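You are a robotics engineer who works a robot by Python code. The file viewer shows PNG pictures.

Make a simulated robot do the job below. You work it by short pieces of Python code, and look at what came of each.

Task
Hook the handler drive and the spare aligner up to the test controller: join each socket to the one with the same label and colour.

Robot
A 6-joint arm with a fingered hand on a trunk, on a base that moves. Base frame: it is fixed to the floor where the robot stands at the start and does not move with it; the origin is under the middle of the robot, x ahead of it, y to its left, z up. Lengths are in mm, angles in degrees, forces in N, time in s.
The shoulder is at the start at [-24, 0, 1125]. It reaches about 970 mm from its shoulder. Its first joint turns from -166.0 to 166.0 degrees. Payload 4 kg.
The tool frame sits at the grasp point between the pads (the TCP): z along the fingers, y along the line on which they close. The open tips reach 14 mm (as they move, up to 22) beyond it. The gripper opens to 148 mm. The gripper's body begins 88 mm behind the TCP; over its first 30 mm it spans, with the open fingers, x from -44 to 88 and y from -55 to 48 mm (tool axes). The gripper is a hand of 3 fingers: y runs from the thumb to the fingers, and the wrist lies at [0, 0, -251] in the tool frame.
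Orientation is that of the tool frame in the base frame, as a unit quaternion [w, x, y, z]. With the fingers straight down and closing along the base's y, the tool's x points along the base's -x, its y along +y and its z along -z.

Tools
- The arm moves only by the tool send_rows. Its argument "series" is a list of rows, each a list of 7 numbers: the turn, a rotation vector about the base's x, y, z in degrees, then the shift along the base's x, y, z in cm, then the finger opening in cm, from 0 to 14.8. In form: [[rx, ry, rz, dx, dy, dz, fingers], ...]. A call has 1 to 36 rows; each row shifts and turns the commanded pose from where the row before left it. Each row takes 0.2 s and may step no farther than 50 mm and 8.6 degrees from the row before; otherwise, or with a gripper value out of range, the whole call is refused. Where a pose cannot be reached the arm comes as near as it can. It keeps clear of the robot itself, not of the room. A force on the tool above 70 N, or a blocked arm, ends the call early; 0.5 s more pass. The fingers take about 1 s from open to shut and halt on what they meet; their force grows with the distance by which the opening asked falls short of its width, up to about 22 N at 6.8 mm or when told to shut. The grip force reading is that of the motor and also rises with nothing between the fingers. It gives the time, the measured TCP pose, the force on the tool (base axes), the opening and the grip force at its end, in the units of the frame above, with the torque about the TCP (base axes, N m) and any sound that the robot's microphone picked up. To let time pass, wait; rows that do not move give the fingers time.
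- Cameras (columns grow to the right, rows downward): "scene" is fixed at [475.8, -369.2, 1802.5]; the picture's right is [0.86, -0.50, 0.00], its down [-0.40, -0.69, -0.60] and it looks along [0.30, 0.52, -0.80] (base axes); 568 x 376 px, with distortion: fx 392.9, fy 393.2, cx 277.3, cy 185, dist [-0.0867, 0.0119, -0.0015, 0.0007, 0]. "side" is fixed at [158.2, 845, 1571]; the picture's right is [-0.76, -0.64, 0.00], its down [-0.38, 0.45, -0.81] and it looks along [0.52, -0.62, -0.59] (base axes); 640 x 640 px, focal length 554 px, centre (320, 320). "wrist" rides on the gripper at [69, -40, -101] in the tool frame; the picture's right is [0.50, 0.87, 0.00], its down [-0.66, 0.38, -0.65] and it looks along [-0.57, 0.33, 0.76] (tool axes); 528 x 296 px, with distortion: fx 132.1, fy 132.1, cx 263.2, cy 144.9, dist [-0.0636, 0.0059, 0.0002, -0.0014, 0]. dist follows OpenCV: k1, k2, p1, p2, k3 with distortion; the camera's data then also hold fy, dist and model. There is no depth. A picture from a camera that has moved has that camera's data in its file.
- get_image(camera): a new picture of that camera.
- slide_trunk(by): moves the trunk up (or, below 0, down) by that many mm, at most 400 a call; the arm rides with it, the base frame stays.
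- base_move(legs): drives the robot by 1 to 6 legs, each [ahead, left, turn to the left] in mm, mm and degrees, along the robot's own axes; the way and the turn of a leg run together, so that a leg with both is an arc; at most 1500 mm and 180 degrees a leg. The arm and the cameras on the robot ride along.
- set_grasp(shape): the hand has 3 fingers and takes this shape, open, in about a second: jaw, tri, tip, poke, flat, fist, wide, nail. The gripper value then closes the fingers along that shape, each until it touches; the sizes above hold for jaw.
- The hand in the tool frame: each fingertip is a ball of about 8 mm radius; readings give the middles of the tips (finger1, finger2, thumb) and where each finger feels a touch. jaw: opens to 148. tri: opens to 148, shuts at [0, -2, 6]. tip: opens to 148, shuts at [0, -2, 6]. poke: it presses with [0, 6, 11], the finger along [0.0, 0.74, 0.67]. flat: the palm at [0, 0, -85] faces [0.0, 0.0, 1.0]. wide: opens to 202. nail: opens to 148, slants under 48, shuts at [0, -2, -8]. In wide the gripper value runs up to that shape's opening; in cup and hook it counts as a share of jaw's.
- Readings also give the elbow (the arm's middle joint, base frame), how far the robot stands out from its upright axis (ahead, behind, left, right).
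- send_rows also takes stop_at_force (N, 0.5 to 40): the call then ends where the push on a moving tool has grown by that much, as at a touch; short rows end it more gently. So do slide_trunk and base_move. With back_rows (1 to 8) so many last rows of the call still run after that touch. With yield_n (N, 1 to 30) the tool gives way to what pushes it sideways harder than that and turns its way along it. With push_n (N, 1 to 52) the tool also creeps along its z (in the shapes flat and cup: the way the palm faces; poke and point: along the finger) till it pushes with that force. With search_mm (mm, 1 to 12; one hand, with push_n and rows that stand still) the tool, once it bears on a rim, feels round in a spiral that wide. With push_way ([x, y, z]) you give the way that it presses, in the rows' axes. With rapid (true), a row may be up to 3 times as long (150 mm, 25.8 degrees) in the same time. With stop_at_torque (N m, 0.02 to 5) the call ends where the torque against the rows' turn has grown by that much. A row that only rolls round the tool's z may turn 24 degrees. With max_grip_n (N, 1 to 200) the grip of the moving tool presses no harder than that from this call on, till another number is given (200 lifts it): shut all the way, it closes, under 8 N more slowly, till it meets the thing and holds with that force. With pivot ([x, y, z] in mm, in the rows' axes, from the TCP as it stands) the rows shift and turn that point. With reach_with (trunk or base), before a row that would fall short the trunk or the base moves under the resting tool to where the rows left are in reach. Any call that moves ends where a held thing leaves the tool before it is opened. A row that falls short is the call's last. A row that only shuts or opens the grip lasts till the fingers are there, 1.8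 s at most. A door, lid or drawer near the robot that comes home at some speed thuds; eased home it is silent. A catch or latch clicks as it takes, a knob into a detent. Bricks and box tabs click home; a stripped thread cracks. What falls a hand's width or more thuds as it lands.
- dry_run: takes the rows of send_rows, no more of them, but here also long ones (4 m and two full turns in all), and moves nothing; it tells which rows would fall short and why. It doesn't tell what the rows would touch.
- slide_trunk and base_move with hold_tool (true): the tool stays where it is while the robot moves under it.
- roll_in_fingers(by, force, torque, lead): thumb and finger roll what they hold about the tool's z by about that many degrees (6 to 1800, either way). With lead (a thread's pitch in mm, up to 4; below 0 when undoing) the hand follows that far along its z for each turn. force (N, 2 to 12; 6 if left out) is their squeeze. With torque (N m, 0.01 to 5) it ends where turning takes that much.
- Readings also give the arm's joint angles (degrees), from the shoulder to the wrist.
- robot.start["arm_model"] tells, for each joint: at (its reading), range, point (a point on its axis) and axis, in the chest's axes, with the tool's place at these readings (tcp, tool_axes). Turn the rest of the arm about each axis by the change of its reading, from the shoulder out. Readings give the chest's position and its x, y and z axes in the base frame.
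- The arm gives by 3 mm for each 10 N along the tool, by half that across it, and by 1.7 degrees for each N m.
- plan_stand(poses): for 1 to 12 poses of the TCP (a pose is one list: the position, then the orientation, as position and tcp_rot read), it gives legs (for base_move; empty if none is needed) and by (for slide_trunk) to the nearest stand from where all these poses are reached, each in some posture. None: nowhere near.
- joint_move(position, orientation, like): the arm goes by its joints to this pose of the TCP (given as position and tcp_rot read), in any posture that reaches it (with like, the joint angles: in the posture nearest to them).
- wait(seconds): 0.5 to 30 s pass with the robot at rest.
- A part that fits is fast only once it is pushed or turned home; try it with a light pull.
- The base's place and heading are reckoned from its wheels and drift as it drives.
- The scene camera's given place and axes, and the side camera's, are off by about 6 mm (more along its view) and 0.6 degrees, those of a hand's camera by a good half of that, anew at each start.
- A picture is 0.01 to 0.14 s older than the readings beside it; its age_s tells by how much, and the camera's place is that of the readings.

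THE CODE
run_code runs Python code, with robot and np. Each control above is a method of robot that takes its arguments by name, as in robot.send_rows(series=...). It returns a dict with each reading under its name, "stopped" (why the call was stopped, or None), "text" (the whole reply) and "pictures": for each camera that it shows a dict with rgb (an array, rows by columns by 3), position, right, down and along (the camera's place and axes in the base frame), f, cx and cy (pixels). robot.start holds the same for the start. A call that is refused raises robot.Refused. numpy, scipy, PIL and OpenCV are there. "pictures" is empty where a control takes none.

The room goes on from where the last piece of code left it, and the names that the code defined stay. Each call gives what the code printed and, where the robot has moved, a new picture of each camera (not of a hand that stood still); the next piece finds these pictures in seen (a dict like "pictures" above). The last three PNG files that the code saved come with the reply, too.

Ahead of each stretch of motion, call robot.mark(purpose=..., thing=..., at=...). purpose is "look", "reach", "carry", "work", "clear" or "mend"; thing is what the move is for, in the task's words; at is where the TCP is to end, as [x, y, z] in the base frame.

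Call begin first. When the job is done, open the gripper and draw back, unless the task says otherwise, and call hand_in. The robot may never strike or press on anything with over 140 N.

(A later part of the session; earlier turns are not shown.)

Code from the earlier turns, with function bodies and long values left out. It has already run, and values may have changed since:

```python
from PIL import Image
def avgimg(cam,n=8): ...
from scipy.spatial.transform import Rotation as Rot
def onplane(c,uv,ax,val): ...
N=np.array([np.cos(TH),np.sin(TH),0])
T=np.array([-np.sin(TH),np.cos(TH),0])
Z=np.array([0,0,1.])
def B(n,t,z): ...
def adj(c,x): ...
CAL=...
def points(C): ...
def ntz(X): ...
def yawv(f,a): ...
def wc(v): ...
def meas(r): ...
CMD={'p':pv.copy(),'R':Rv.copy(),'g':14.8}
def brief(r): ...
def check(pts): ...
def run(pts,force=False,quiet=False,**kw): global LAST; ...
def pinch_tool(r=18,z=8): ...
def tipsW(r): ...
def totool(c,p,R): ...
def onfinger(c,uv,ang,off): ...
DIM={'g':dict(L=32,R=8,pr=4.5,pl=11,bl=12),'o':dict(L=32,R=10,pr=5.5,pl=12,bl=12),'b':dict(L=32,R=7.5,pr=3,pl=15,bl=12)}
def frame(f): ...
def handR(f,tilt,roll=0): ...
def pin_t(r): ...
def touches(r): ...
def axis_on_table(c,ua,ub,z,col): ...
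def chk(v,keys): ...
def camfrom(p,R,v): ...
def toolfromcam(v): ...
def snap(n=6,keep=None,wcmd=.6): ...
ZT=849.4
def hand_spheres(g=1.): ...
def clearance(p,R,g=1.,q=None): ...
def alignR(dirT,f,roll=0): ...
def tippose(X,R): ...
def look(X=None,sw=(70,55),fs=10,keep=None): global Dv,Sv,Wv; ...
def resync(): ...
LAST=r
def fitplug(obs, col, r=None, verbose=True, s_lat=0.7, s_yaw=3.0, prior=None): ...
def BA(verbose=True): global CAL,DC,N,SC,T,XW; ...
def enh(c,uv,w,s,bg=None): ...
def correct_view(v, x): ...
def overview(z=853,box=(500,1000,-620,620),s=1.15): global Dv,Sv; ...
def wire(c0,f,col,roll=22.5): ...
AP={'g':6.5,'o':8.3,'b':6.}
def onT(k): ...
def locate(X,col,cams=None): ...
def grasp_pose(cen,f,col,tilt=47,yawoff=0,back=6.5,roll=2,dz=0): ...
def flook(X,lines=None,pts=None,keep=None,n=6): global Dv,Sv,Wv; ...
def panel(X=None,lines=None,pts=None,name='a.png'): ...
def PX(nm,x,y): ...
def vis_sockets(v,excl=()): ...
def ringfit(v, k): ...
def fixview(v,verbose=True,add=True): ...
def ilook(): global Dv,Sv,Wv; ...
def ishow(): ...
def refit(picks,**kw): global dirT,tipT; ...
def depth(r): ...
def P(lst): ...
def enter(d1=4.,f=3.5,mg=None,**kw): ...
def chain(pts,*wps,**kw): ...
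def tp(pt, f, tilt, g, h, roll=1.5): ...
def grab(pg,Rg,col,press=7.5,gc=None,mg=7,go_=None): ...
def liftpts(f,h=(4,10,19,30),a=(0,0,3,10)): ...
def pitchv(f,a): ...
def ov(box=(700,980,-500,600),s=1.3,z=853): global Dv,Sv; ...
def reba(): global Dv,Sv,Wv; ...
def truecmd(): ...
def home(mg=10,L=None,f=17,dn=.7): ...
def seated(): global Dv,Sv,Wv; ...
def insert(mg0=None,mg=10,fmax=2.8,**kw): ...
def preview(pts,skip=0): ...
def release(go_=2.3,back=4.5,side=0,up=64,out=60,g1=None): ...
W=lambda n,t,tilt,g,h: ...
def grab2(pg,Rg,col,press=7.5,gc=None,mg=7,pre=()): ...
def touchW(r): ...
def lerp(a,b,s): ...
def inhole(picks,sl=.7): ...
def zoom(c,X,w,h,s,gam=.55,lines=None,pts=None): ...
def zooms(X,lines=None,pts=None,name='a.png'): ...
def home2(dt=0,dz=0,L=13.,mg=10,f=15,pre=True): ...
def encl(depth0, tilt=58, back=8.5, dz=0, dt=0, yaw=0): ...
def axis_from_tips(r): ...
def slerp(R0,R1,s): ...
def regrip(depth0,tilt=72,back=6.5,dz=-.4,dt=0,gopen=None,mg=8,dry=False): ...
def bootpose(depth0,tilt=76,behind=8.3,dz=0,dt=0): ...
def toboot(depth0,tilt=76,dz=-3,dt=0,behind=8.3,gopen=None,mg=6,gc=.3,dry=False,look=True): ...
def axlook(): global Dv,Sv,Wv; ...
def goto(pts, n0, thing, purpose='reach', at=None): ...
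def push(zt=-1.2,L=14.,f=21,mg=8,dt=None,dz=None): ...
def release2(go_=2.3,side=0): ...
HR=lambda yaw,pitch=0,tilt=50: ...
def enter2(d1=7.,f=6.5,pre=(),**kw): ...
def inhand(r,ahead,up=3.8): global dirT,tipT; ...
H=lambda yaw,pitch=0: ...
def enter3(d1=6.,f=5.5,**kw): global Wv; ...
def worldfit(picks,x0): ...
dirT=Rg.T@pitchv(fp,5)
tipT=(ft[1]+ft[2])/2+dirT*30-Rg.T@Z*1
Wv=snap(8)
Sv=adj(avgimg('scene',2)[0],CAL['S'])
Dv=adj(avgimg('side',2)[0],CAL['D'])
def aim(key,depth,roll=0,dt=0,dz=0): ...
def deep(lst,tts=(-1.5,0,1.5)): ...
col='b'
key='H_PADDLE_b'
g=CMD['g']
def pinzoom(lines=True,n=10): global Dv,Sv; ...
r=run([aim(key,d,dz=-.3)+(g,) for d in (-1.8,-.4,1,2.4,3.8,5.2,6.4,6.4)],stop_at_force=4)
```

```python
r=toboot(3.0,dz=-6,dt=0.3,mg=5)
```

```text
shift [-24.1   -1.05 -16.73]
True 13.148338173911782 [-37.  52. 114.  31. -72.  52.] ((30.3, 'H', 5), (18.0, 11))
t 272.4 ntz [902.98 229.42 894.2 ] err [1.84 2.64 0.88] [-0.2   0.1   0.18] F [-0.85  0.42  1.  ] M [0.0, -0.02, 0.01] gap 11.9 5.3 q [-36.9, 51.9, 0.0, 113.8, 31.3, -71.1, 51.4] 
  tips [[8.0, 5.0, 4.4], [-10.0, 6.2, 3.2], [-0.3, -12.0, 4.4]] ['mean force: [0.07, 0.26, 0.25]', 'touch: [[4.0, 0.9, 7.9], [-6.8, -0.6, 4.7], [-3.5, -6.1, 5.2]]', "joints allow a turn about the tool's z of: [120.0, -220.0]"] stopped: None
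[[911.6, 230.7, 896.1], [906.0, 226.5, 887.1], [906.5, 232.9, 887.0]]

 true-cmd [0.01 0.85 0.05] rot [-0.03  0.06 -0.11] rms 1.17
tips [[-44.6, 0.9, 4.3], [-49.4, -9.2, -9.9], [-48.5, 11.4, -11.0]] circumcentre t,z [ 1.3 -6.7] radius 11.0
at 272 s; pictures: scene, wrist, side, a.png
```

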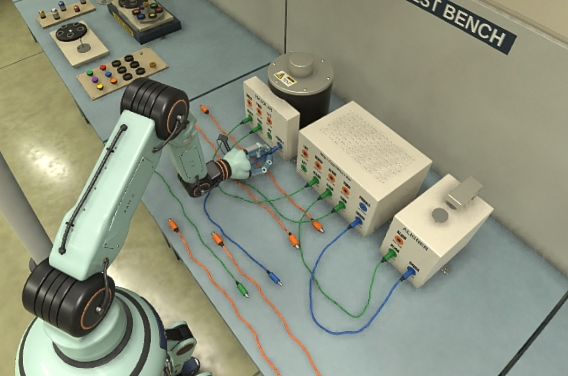

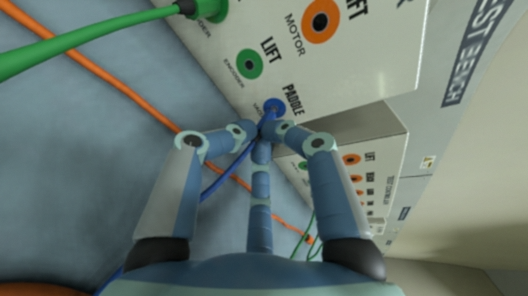

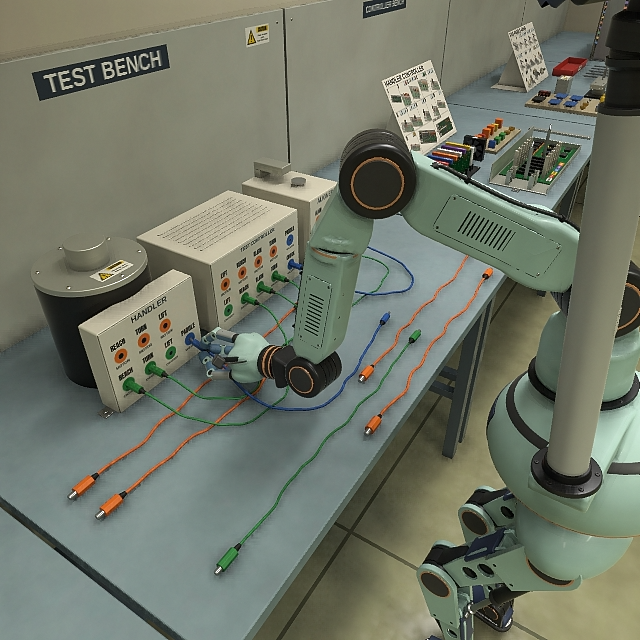

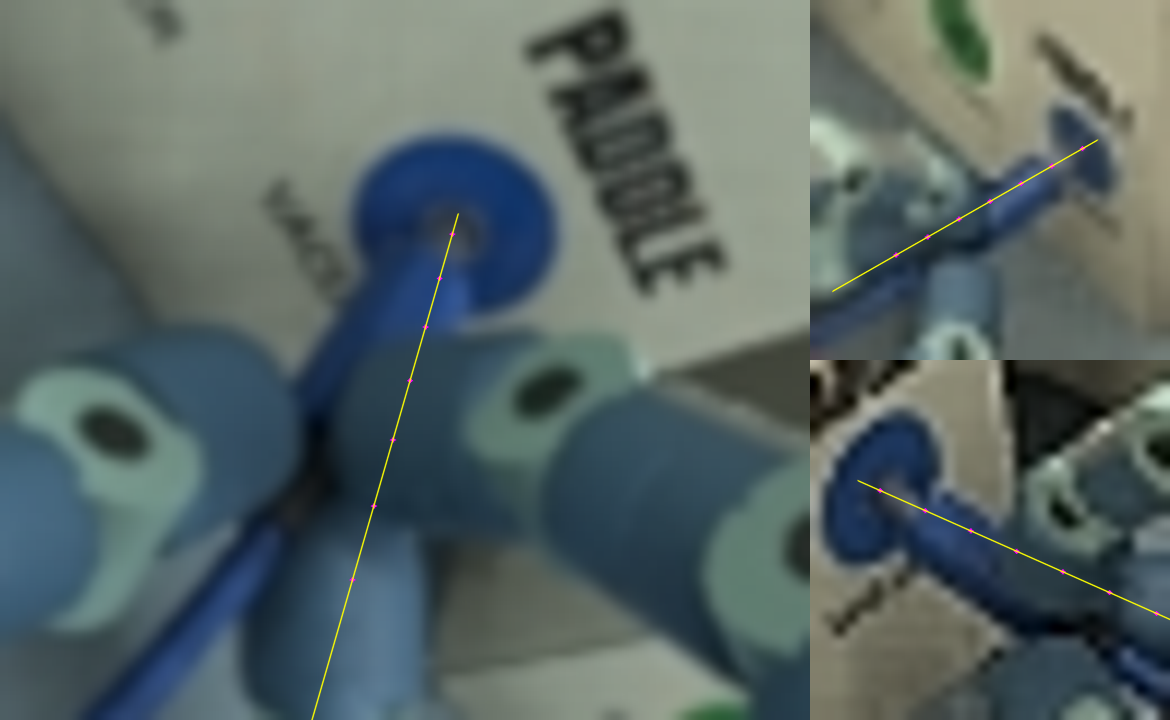

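```python
r=push(zt=-2.0,L=20,f=20)
```

```text
correct -1.1 8.4
t 275.2 ntz [906.82 227.2  902.5 ] err [-14.31   1.49   0.74] [-0.12  0.13  0.25] F [-6.19 -0.29  1.5 ] M [0.01, -0.01, -0.01] gap 10.0 7.4 q [-36.6, 50.8, 0.0, 113.6, 31.2, -69.9, 50.8] 
  tips [[5.1, 3.2, 3.2], [-10.6, 5.8, 4.4], [0.0, -10.4, 5.2]] ['touch: [[3.1, 0.5, 9.8], [-7.2, 2.8, 9.6], [-1.5, -5.6, 6.0]]', "joints allow a turn about the tool's z of: [120.0, -220.0]", "stopped in row 11: the force on the tool changed by as much as was asked; the commanded pose now lies on the row's line, as far along as the tool got"] stopped: stopped in row 11: the force on the tool changed by as much as was asked; the commanded pose now lies on the row's line, as far along as the tool got
depth [-9.24 -0.85  6.57] tips [[-40.9, 0.5, 10.4], [-42.7, -9.6, -1.8], [-41.8, 9.7, -1.0]]

 true-cmd [-0.72  0.97 -0.02] rot [-0.   -0.03 -0.01] rms 1.53
tips [[-41.6, 0.0, 9.6], [-43.4, -10.1, -2.6], [-42.5, 9.2, -1.7]] circumcentre t,z [-0.5 -0.2] radius 9.9
at 275 s; pictures: scene, wrist, side, a.png
```

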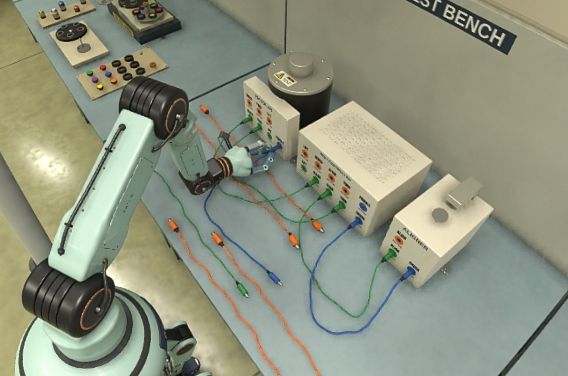

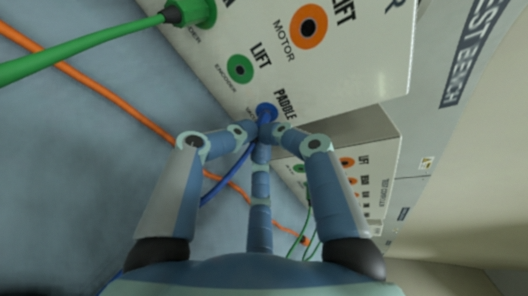

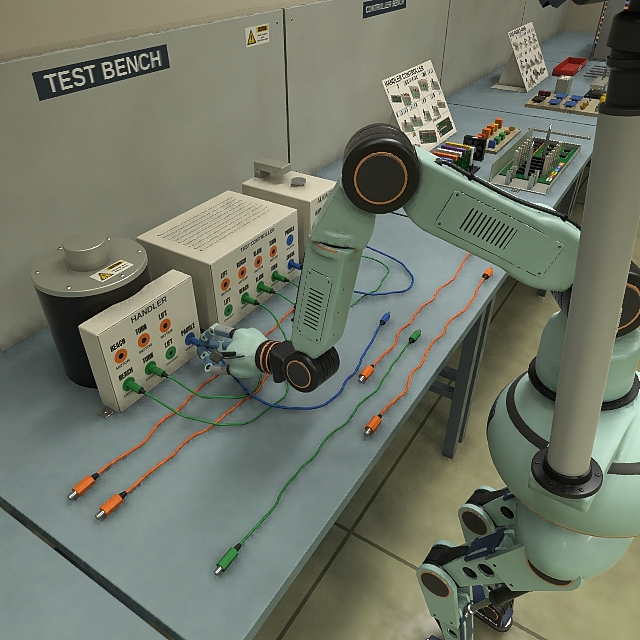

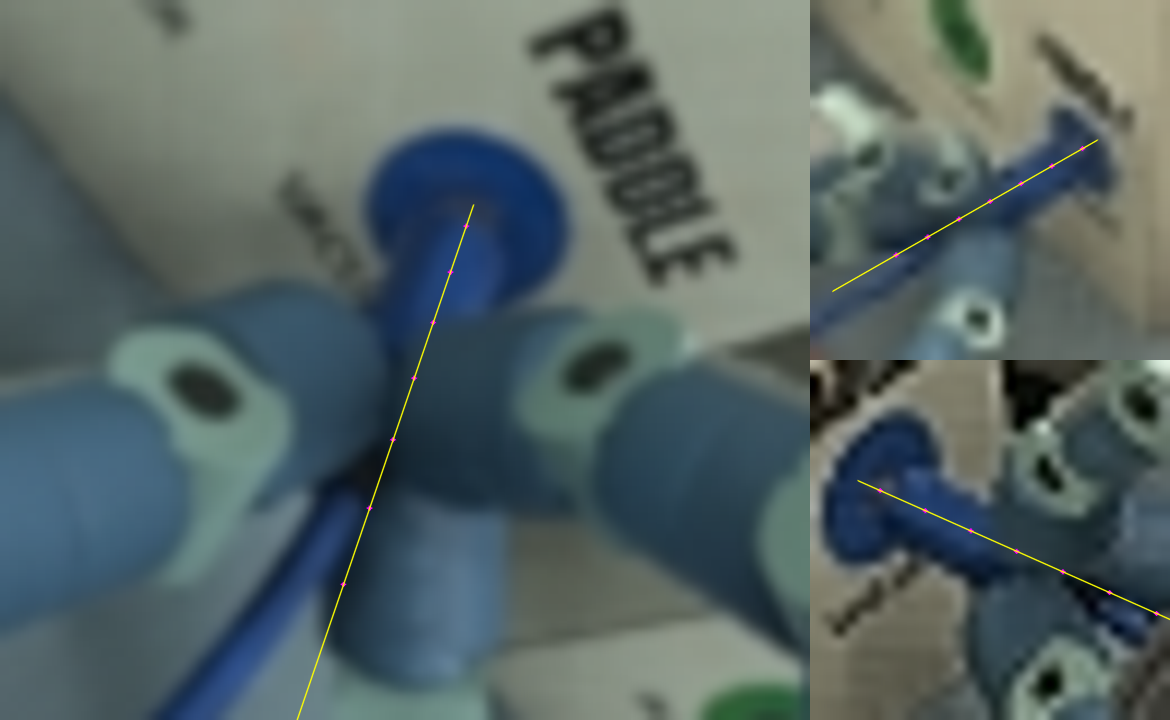

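```python
r=push(dt=0.2,dz=1.6,L=18,f=19)
```

```text
correct 0.2 1.6
t 277.9 ntz [911.42 228.4  904.5 ] err [-13.4    2.49   1.14] [-0.19 -0.03  0.04] F [-8.6   1.34  3.9 ] M [0.0, 0.02, -0.03] gap 8.3 5.2 q [-36.2, 50.8, 0.0, 112.8, 30.9, -69.1, 50.4] 
  tips [[5.1, 3.2, 3.2], [-9.0, 6.2, 4.6], [0.0, -10.4, 5.2]] ['touch: [[2.0, 1.0, 9.1], [-5.8, 3.0, 8.8], [-2.4, -6.0, 7.4]]', "joints allow a turn about the tool's z of: [120.0, -220.0]", 'heard: snap', "stopped in row 11: the force on the tool changed by as much as was asked; the commanded pose now lies on the row's line, as far along as the tool got"] stopped: stopped in row 11: the force on the tool changed by as much as was asked; the commanded pose now lies on the row's line, as far along as the tool got
depth [-4.65  0.22  8.67] tips [[-36.3, 1.7, 12.4], [-37.6, -8.0, 1.7], [-37.1, 10.9, 1.0]]

 true-cmd [ 0.21  0.51 -0.17] rot [ 0.   -0.06  0.03] rms 1.04
tips [[-36.1, -0.3, 11.1], [-37.3, -9.9, 0.4], [-36.9, 9.0, -0.3]] circumcentre t,z [-0.4  1.5] radius 9.6
SNAP 9
at 278 s; pictures: scene, wrist, side, a.png
```

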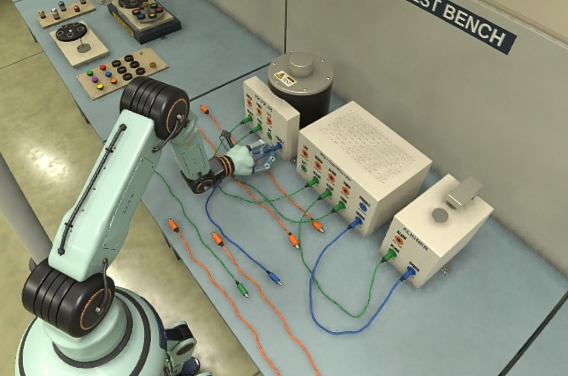

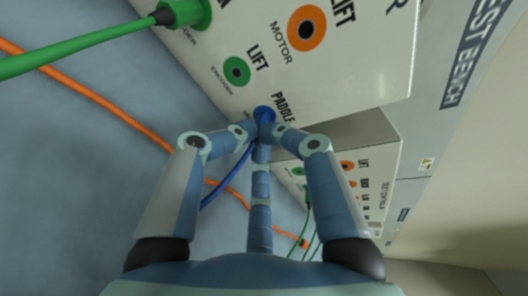

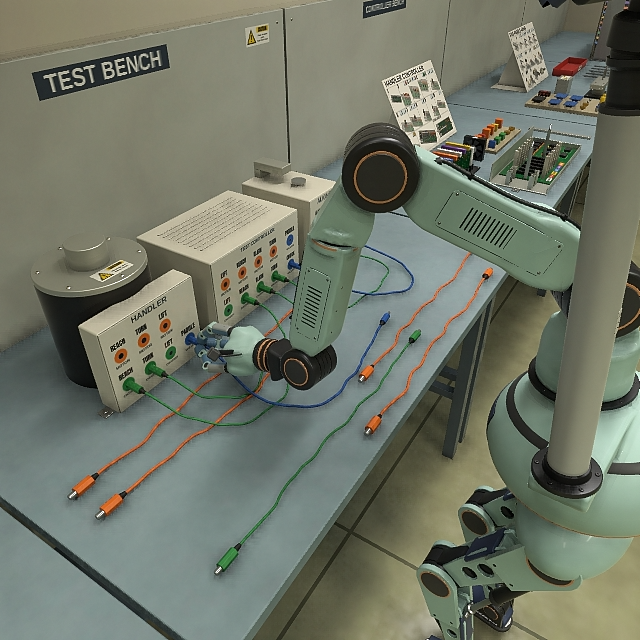

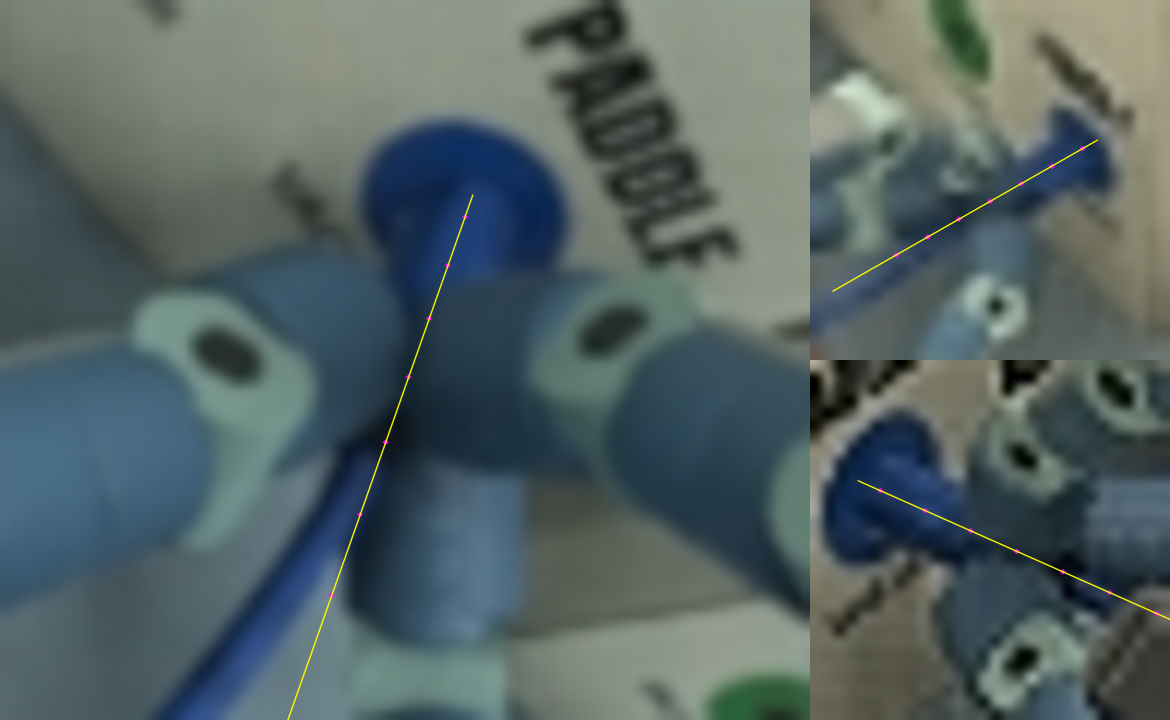

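```python
col='g'
cen=locate(B(604,524,856),'g',cams=(Dv,)); cen=B(606,528,ZT+AP['g'])
fp=yawv(N,90)
pg,Rg=grasp_pose(cen,fp,col,tilt=48,back=6,roll=4)
pts=release2(2.3); n0=len(pts)
pts=chain(pts,(B(830,270,995),HR(15,0,62),2.3),(B(660,430,975),HR(68,0,52),2.3),(pg+Z*48-fp*15,Rg,2.3),(pg+Z*17,Rg,2.3),step=42,astep=7.5)
preview(pts)
run(pts[:n0+1],quiet=True); r=goto(pts[n0+1:],0,'green lead, left plug',at=pg)
flook(cen,lines=wire(cen,fp,col))
```

```text
[605.05 525.63 856.7 ] 
rows 22 ok True dq 10 qmin [-52.  22. 112. -72. -70.  47.] qmax [-36.  51. 133.  33. -30.  93.] box (21.4, 'H', 5) end ((267.5, 'H', 4), (16.0, 9)) table (16.0, 9)
t 283.0 ntz [610.62 524.5  887.6 ] err [3.96 2.04 0.07] [ 0.13 -0.04  0.12] F [-0.11 -0.09  0.6 ] M [-0.01, -0.01, -0.04] gap 23.7 0.1 q [-51.8, 41.4, 0.0, 111.1, -71.2, -31.5, 91.7] 
  tips [[16.9, 10.4, 6.7], [-17.1, 9.4, 6.7], [0.4, -19.5, 4.5]] ["joints allow a turn about the tool's z of: [80.0, -260.0]"] stopped: None
at 283 s; pictures: scene, wrist, side, a.png
```

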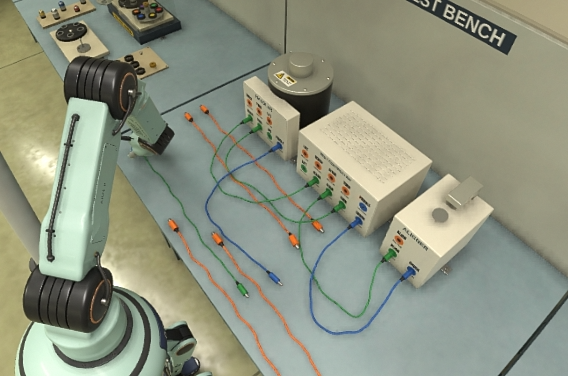

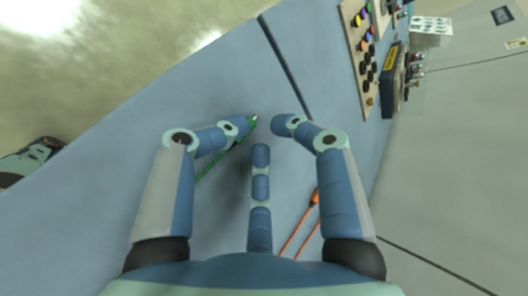

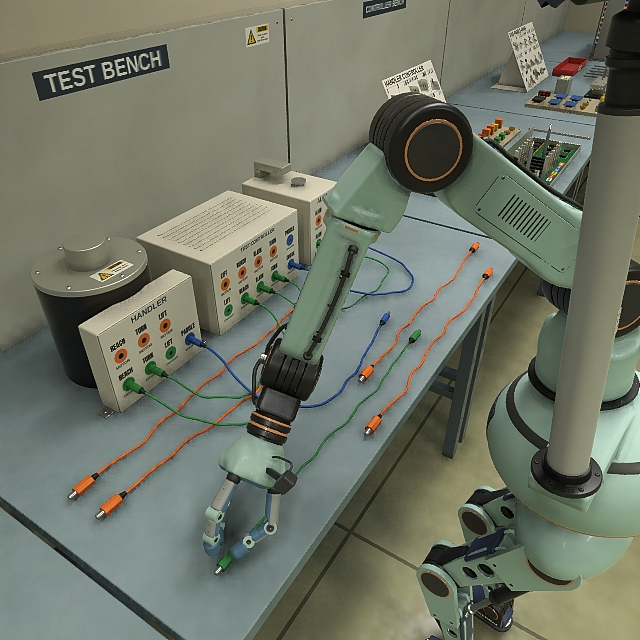

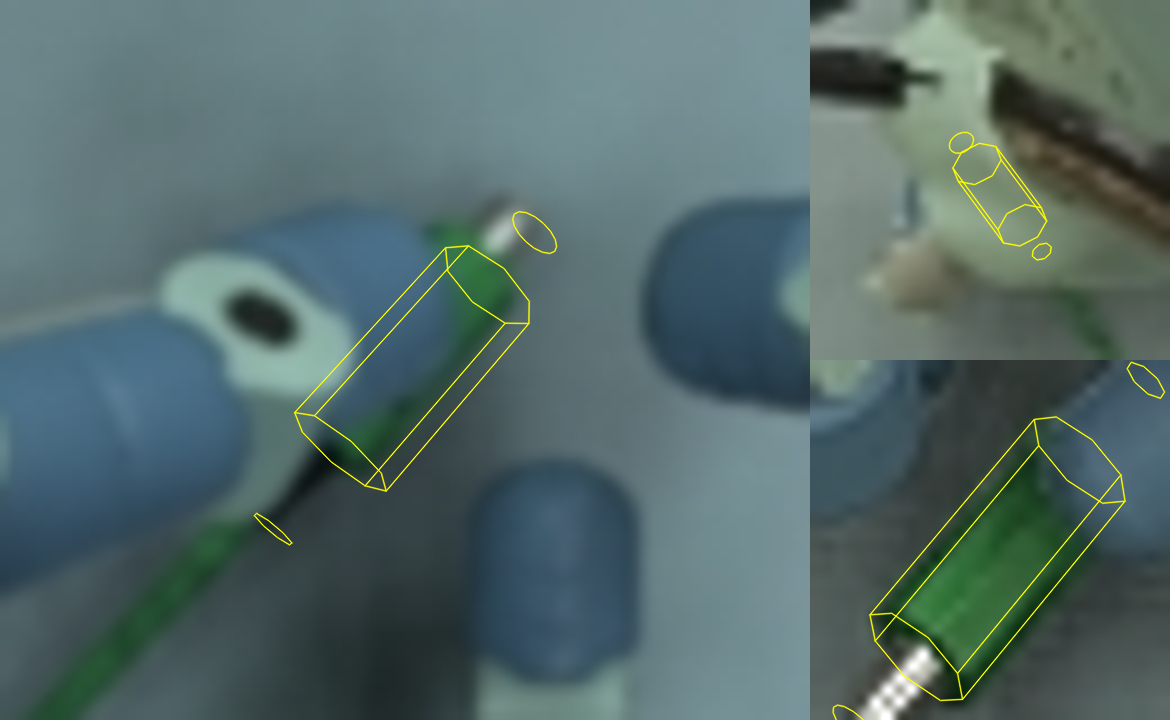

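```python
print(ntz(Wv['p']),ntz(CMD['p']),ntz(meas(LAST)[0]))
for s,x,y in [(50.5,255,508),(0,513,208),(10,470,262)]:
    print(s,ntz(onplane(wc(Wv),PX('W',x,y),2,ZT+AP['g']-(1.0 if s>50 else 0))))
```

```text
[608.86 522.88 887.33] [606.66 522.46 887.53] [610.62 524.5  887.6 ]
50.5 [603.14 502.25 854.9 ]
0 [601.65 551.88 855.9 ]
10 [602.23 542.39 855.9 ]
at 283 s; pictures: none, as the robot has not moved
```

```python
cen=B(602.4,527.5,ZT+AP['g']); off=Wv['p']-Wv['pc']; off[2]=0
pg,Rg=grasp_pose(cen,fp,col,tilt=48,back=6,roll=4)
r=run([(pg-off*.8+Z*14,Rg,2.3),(pg-off*.8+Z*10,Rg,2.3)])
flook(cen,lines=wire(cen,fp,col)); print(ntz(Wv['p']),ntz(CMD['p']),ntz(pg))
```

```text
t 283.8 ntz [606.88 523.69 881.3 ] err [5.58 2.07 0.77] [0.18 0.05 0.15] F [0.14 0.28 0.1 ] M [-0.01, -0.05, -0.03] gap 23.7 0.0 q [-52.1, 41.9, 0.0, 111.9, -68.7, -31.8, 89.1] 
  tips [[16.9, 10.4, 6.7], [-17.1, 9.4, 6.7], [0.4, -19.5, 4.5]] ["joints allow a turn about the tool's z of: [80.0, -260.0]"] stopped: None
[603.38 522.42 881.04] [601.3  521.62 880.53] [603.06 521.96 870.53]
at 284 s; pictures: scene, wrist, side, a.png
```

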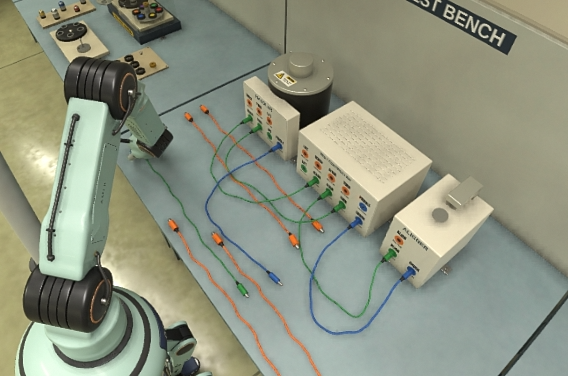

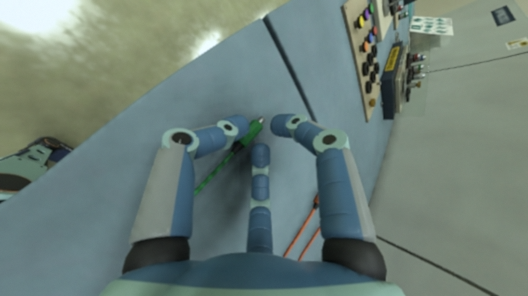

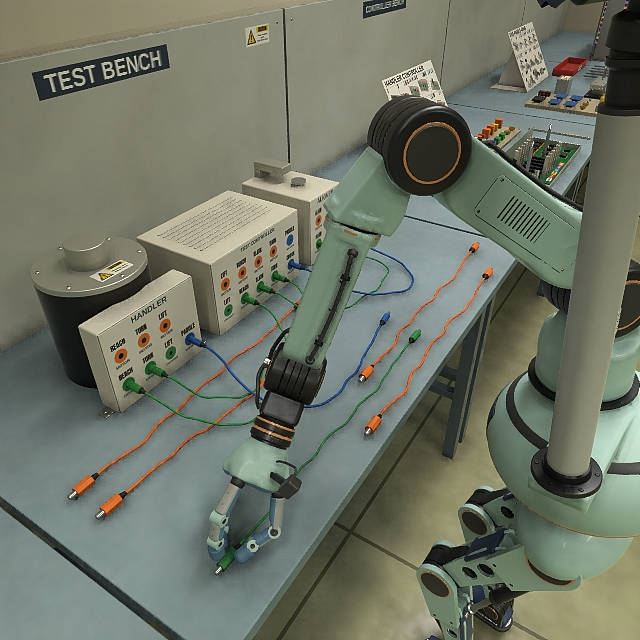

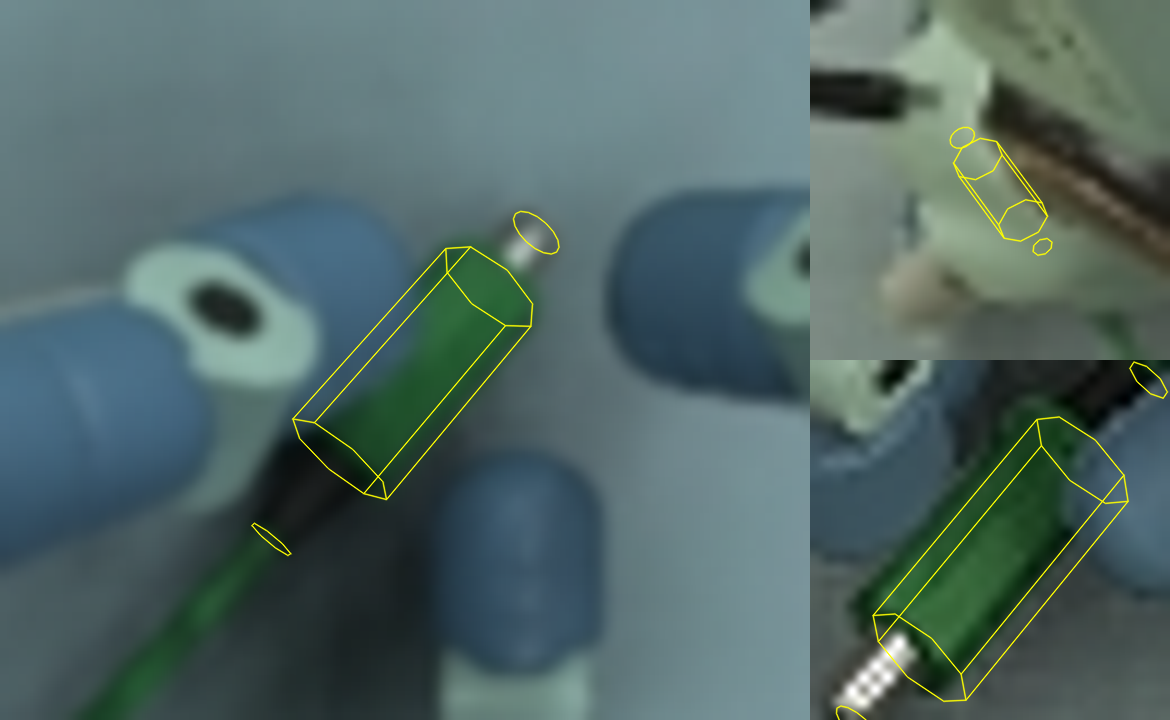

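```python
pg=pg-off*.85
robot.mark(purpose='reach',thing='green lead, left plug',at=list(map(float,pg)))
r=grab(pg,Rg,col,press=8); print(touchW(r))
flook(cen,lines=wire(cen,fp,col))
```

```text
t 285.4 ntz [604.53 522.69 868.1 ] err [3.34 1.09 5.57] [0.53 0.2  0.07] F [-4.14  0.75  9.3 ] M [0.05, 0.17, 0.03] gap 16.0 7.2 q [-51.8, 44.0, 0.0, 111.3, -67.0, -32.9, 86.8] 
  tips [[6.8, 3.7, 3.7], [-10.0, 8.2, 4.8], [-0.2, -15.2, 4.4]] ['touch: [[3.8, 3.4, 11.3], [-8.2, 2.9, 5.0], [-4.5, -13.0, 10.2]]', "joints allow a turn about the tool's z of: [80.0, -260.0]"] stopped: None
tips [604.56 530.58 871.46 616.13 523.29 860.65 590.88 520.81 860.32] pinch dist 25.4
[[605.3, 534.5, 864.3], [610.6, 522.7, 860.1], [594.5, 523.4, 854.2]]
at 285 s; pictures: scene, wrist, side, a.png
```

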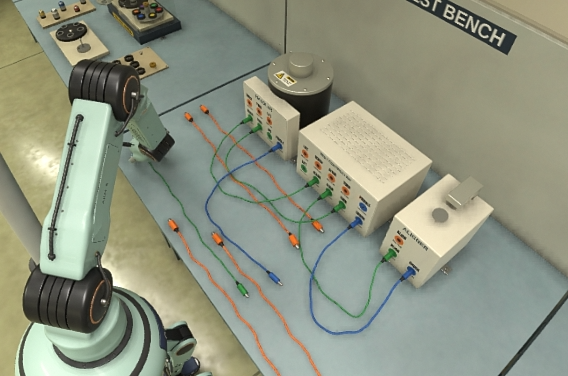

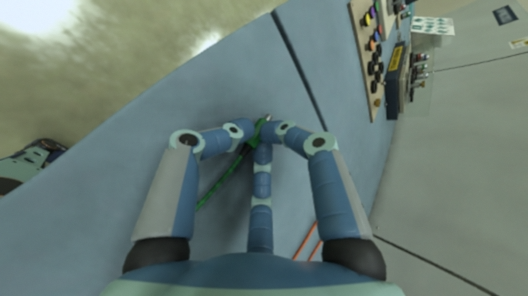

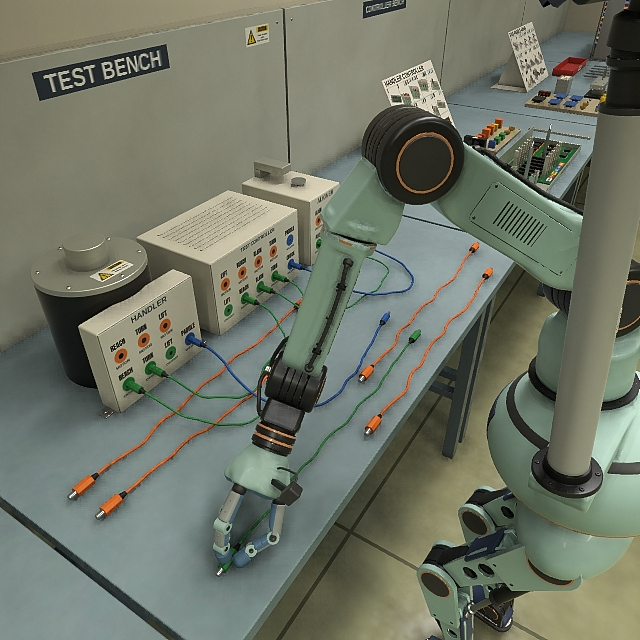

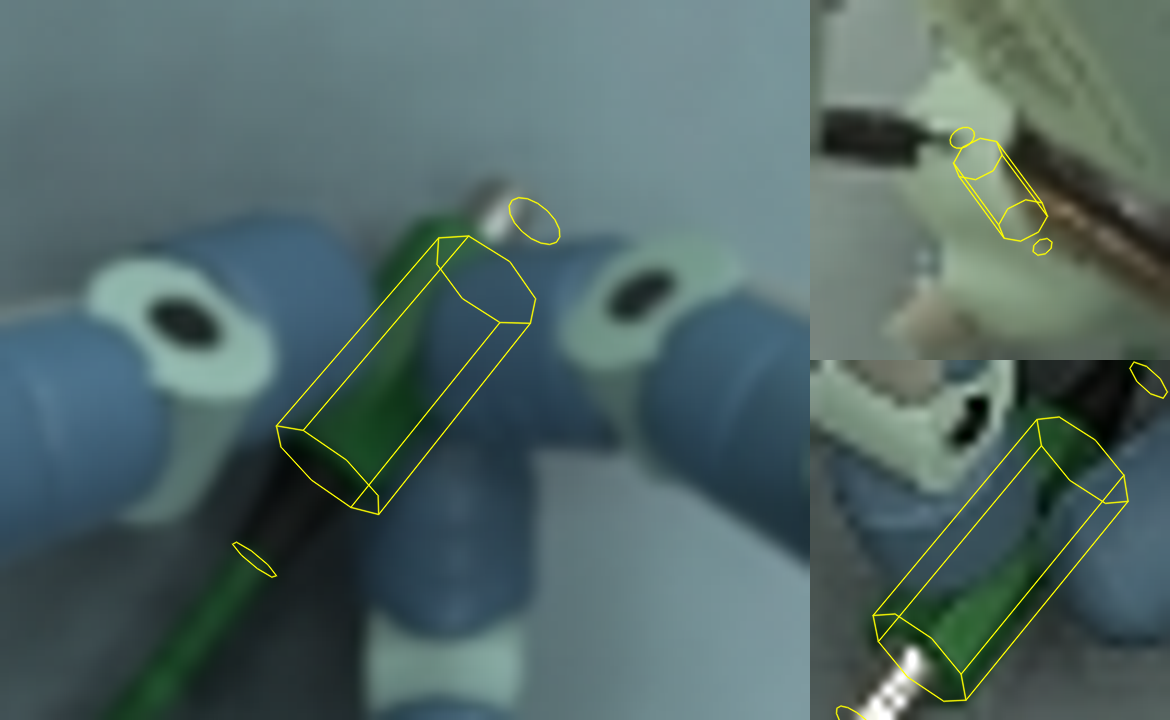

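```python
def rollabout(r,angs,f):
    th=CMD['p']+CMD['R']@np.array(r['fingertips'][2]); p0,R0,g=CMD['p'].copy(),CMD['R'].copy(),CMD['g']
    out=[]
    for a in angs:
        Q=Rot.from_rotvec(f*np.radians(a)).as_matrix(); out.append((th+Q@(p0-th),Q@R0,g))
    return out
r=run(rollabout(r,(3,6,6),fp)); ft=np.array(r['fingertips']); print('tips',ntz(tipsW(r)).ravel(),'pinch dist',np.linalg.norm(ft[1]-ft[2]).round(1)); print(touchW(r))
flook(cen,lines=wire(cen,fp,col))
```

```text
t 286.4 ntz [606.79 524.51 866.6 ] err [4.86 2.91 5.54] [ 0.26 -0.3   0.24] F [-1.36  0.38 11.4 ] M [0.07, -0.07, 0.01] gap 16.7 7.3 q [-50.3, 45.1, 0.0, 108.5, -77.1, -34.7, 99.3] 
  tips [[7.4, 3.7, 2.0], [-9.0, 8.2, 4.0], [-0.2, -15.2, 4.4]] ['touch: [[6.0, 3.3, 10.8], [-10.4, 4.2, 6.0], [-2.8, -10.3, 4.7]]', "joints allow a turn about the tool's z of: [70.0, -270.0]"] stopped: None
tips [607.08 531.5  871.44 617.32 525.08 859.31 592.46 522.54 860.19] pinch dist 25.0
[[606.2, 537.1, 864.6], [614.0, 524.4, 856.1], [597.9, 522.9, 859.2]]
at 286 s; pictures: scene, wrist, side, a.png
```

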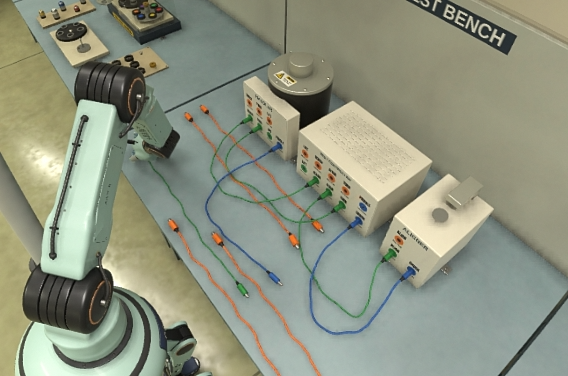

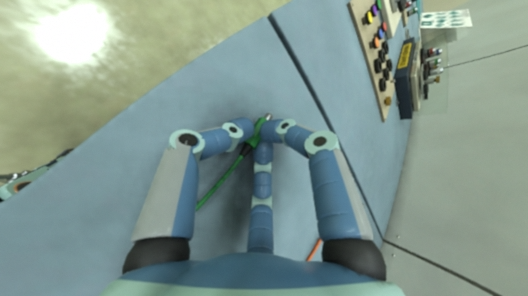

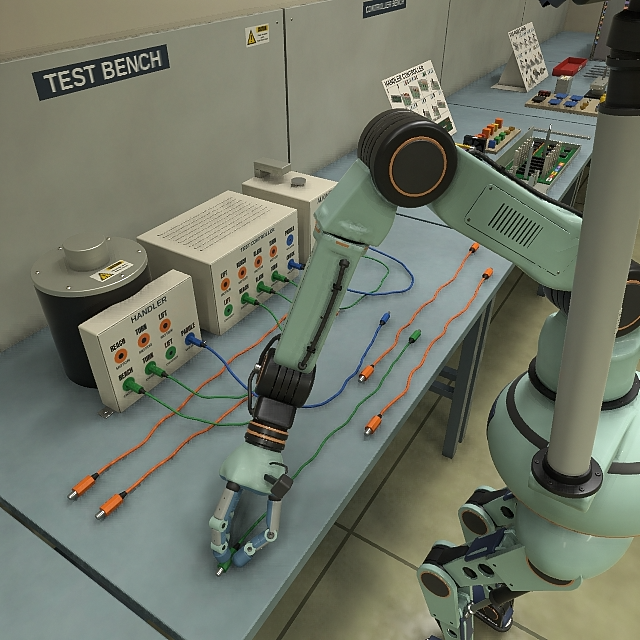

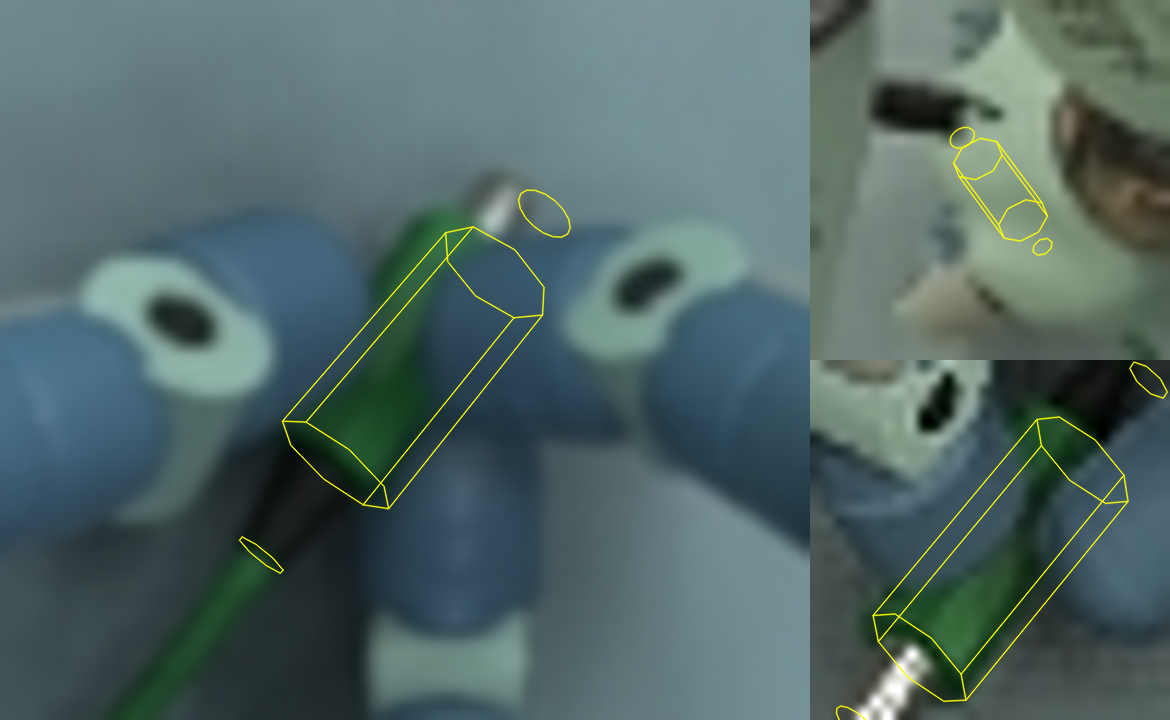

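```python
key='H_LIFT_g'; Rg=CMD['R'].copy(); fp=yawv(N,93)
inhand(r,31,up=3.5)
Rt=alignR(dirT,N); pt=tippose(XW[key]-N*10,Rt)
pts=liftpts(fp,h=(4,10,19),a=(0,0,2))
pts=chain(pts,(B(650,490,945),alignR(dirT,pitchv(yawv(N,68),8),4),CMD['g']),(B(780,340,975),alignR(dirT,pitchv(yawv(N,20),6)),CMD['g']),(pt-N*32+Z*14,Rt,CMD['g']),(pt,Rt,CMD['g']),step=36,astep=6.5)
preview(pts)
r=goto(pts,0,'green lead to handler LIFT','carry'); ilook()
```

```text
rows 23 ok True dq 11 qmin [-53.  27. 101. -78. -38.  17.] qmax [-40.  45. 129.  68. -32. 101.] box (16.5, 'H', 5) end ((16.5, 'H', 5), (39.7, 9)) table (-4.5, 9)
t 291.5 ntz [916.74 277.63 908.4 ] err [ 4.81 -0.71  0.72] [-0.08 -0.15  0.09] F [-0.01 -0.81 -0.9 ] M [0.01, -0.01, 0.02] gap 14.5 3.1 q [-39.9, 42.0, 0.0, 100.7, 68.1, -31.8, 16.5] 
  tips [[6.7, 3.5, 3.1], [-11.9, 8.2, 6.4], [0.0, -16.0, 6.5]] ['touch: [-, [-8.8, 1.8, 6.3], [-3.4, -10.3, 6.1]]', "joints allow a turn about the tool's z of: [150.0, -190.0]"] stopped: None
H_TURN_o [ 0.74 -0.39] 14.0 31; H_LIFT_o [-1.19 -0.34] 13.9 48; H_LIFT_g [-1.57 -2.77] 14.1 29; 
 true-cmd [ 4.82 -1.52 -0.66] rot [ 0.05 -0.01  0.01] rms 0.59
tip-socket [-5.16 -1.44 -0.6 ] dir [1. 0. 0.]
at 291 s; pictures: scene, wrist, side, a.png, b.png
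```

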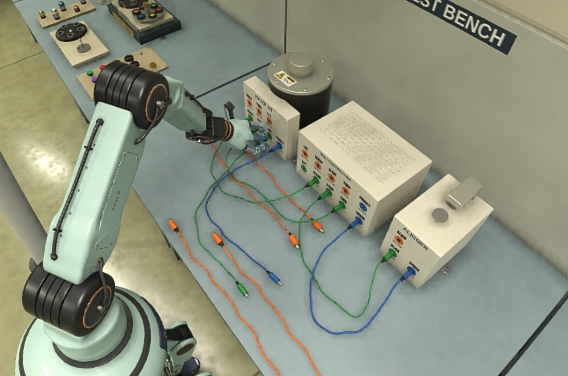

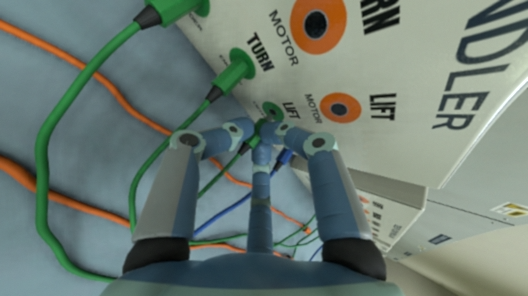

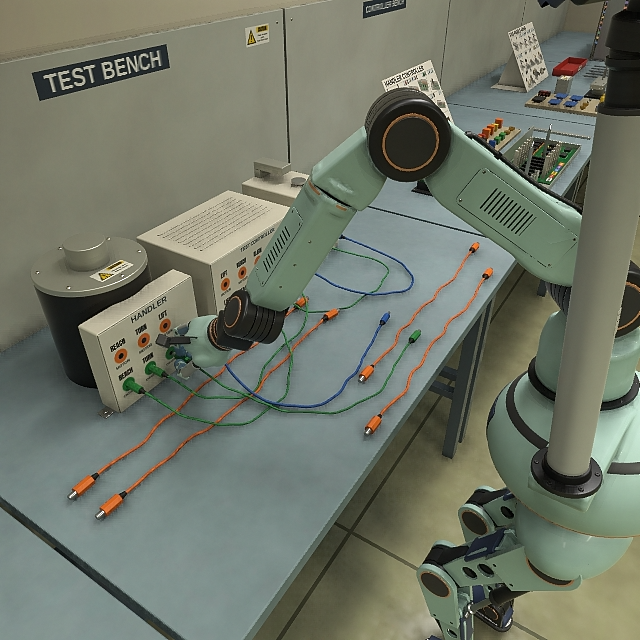

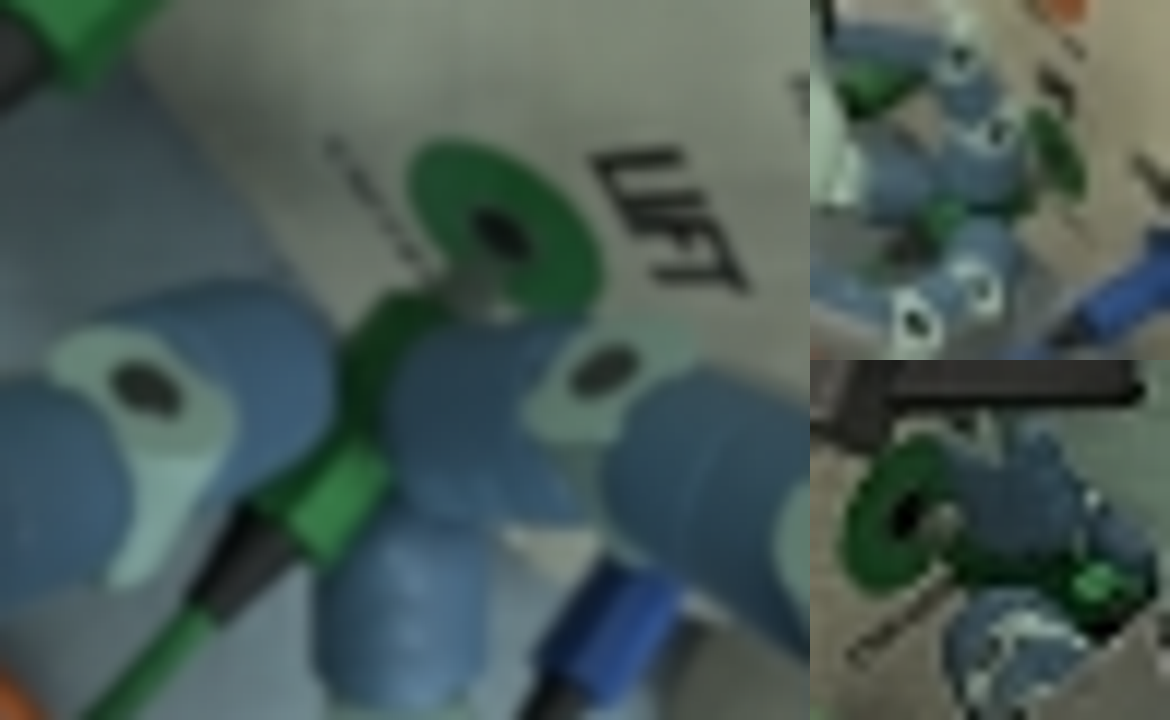

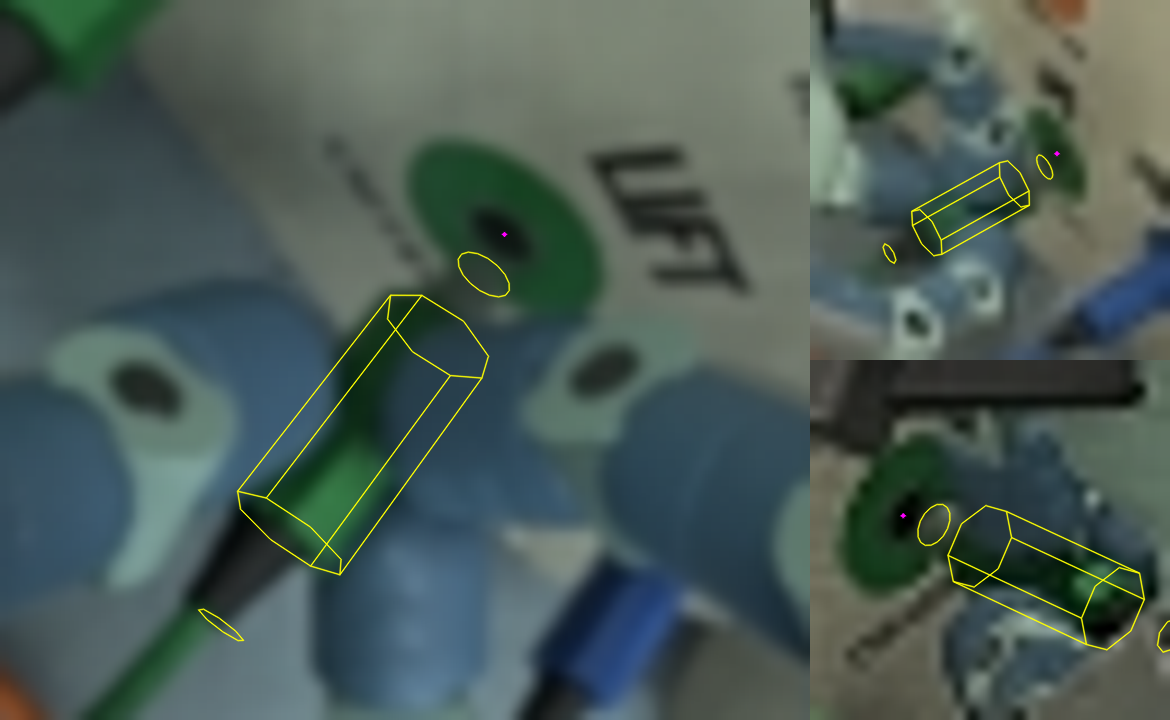

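```python
CMD['p']=CMD['p']+N*4.7; Wv['pc']=Wv['pc']+N*4.7
refit(P([('W',50.5,202,611,.3),('W',38.5,278,533,.4),('W',0,472,283,.3),('S',50.5,885,258,.6),('S',38.5,927,236,.7),('D',0,940,524,.6)]))
ishow()
```

```text
tip [ 9.13  4.83 31.34] tilt 49.2 yaw -0.0 pinch behind tip 30.2 lat -0.0 up 3.1 res [ 0.4  1.1 -1.  -1.7  0.7  0.1  0.2 -0.4 -0.2  0.   0.3  1.1 -0.1  0.7 -0. ] 
 world tip [947.07 275.72 894.06] dir [ 1.   -0.05 -0.01]
tip-socket [-5.24 -2.78 -3.1 ]
tip-socket [-5.24 -2.78 -3.1 ] dir [ 1.   -0.05 -0.01]
at 291 s; pictures: a.png, b.png
```

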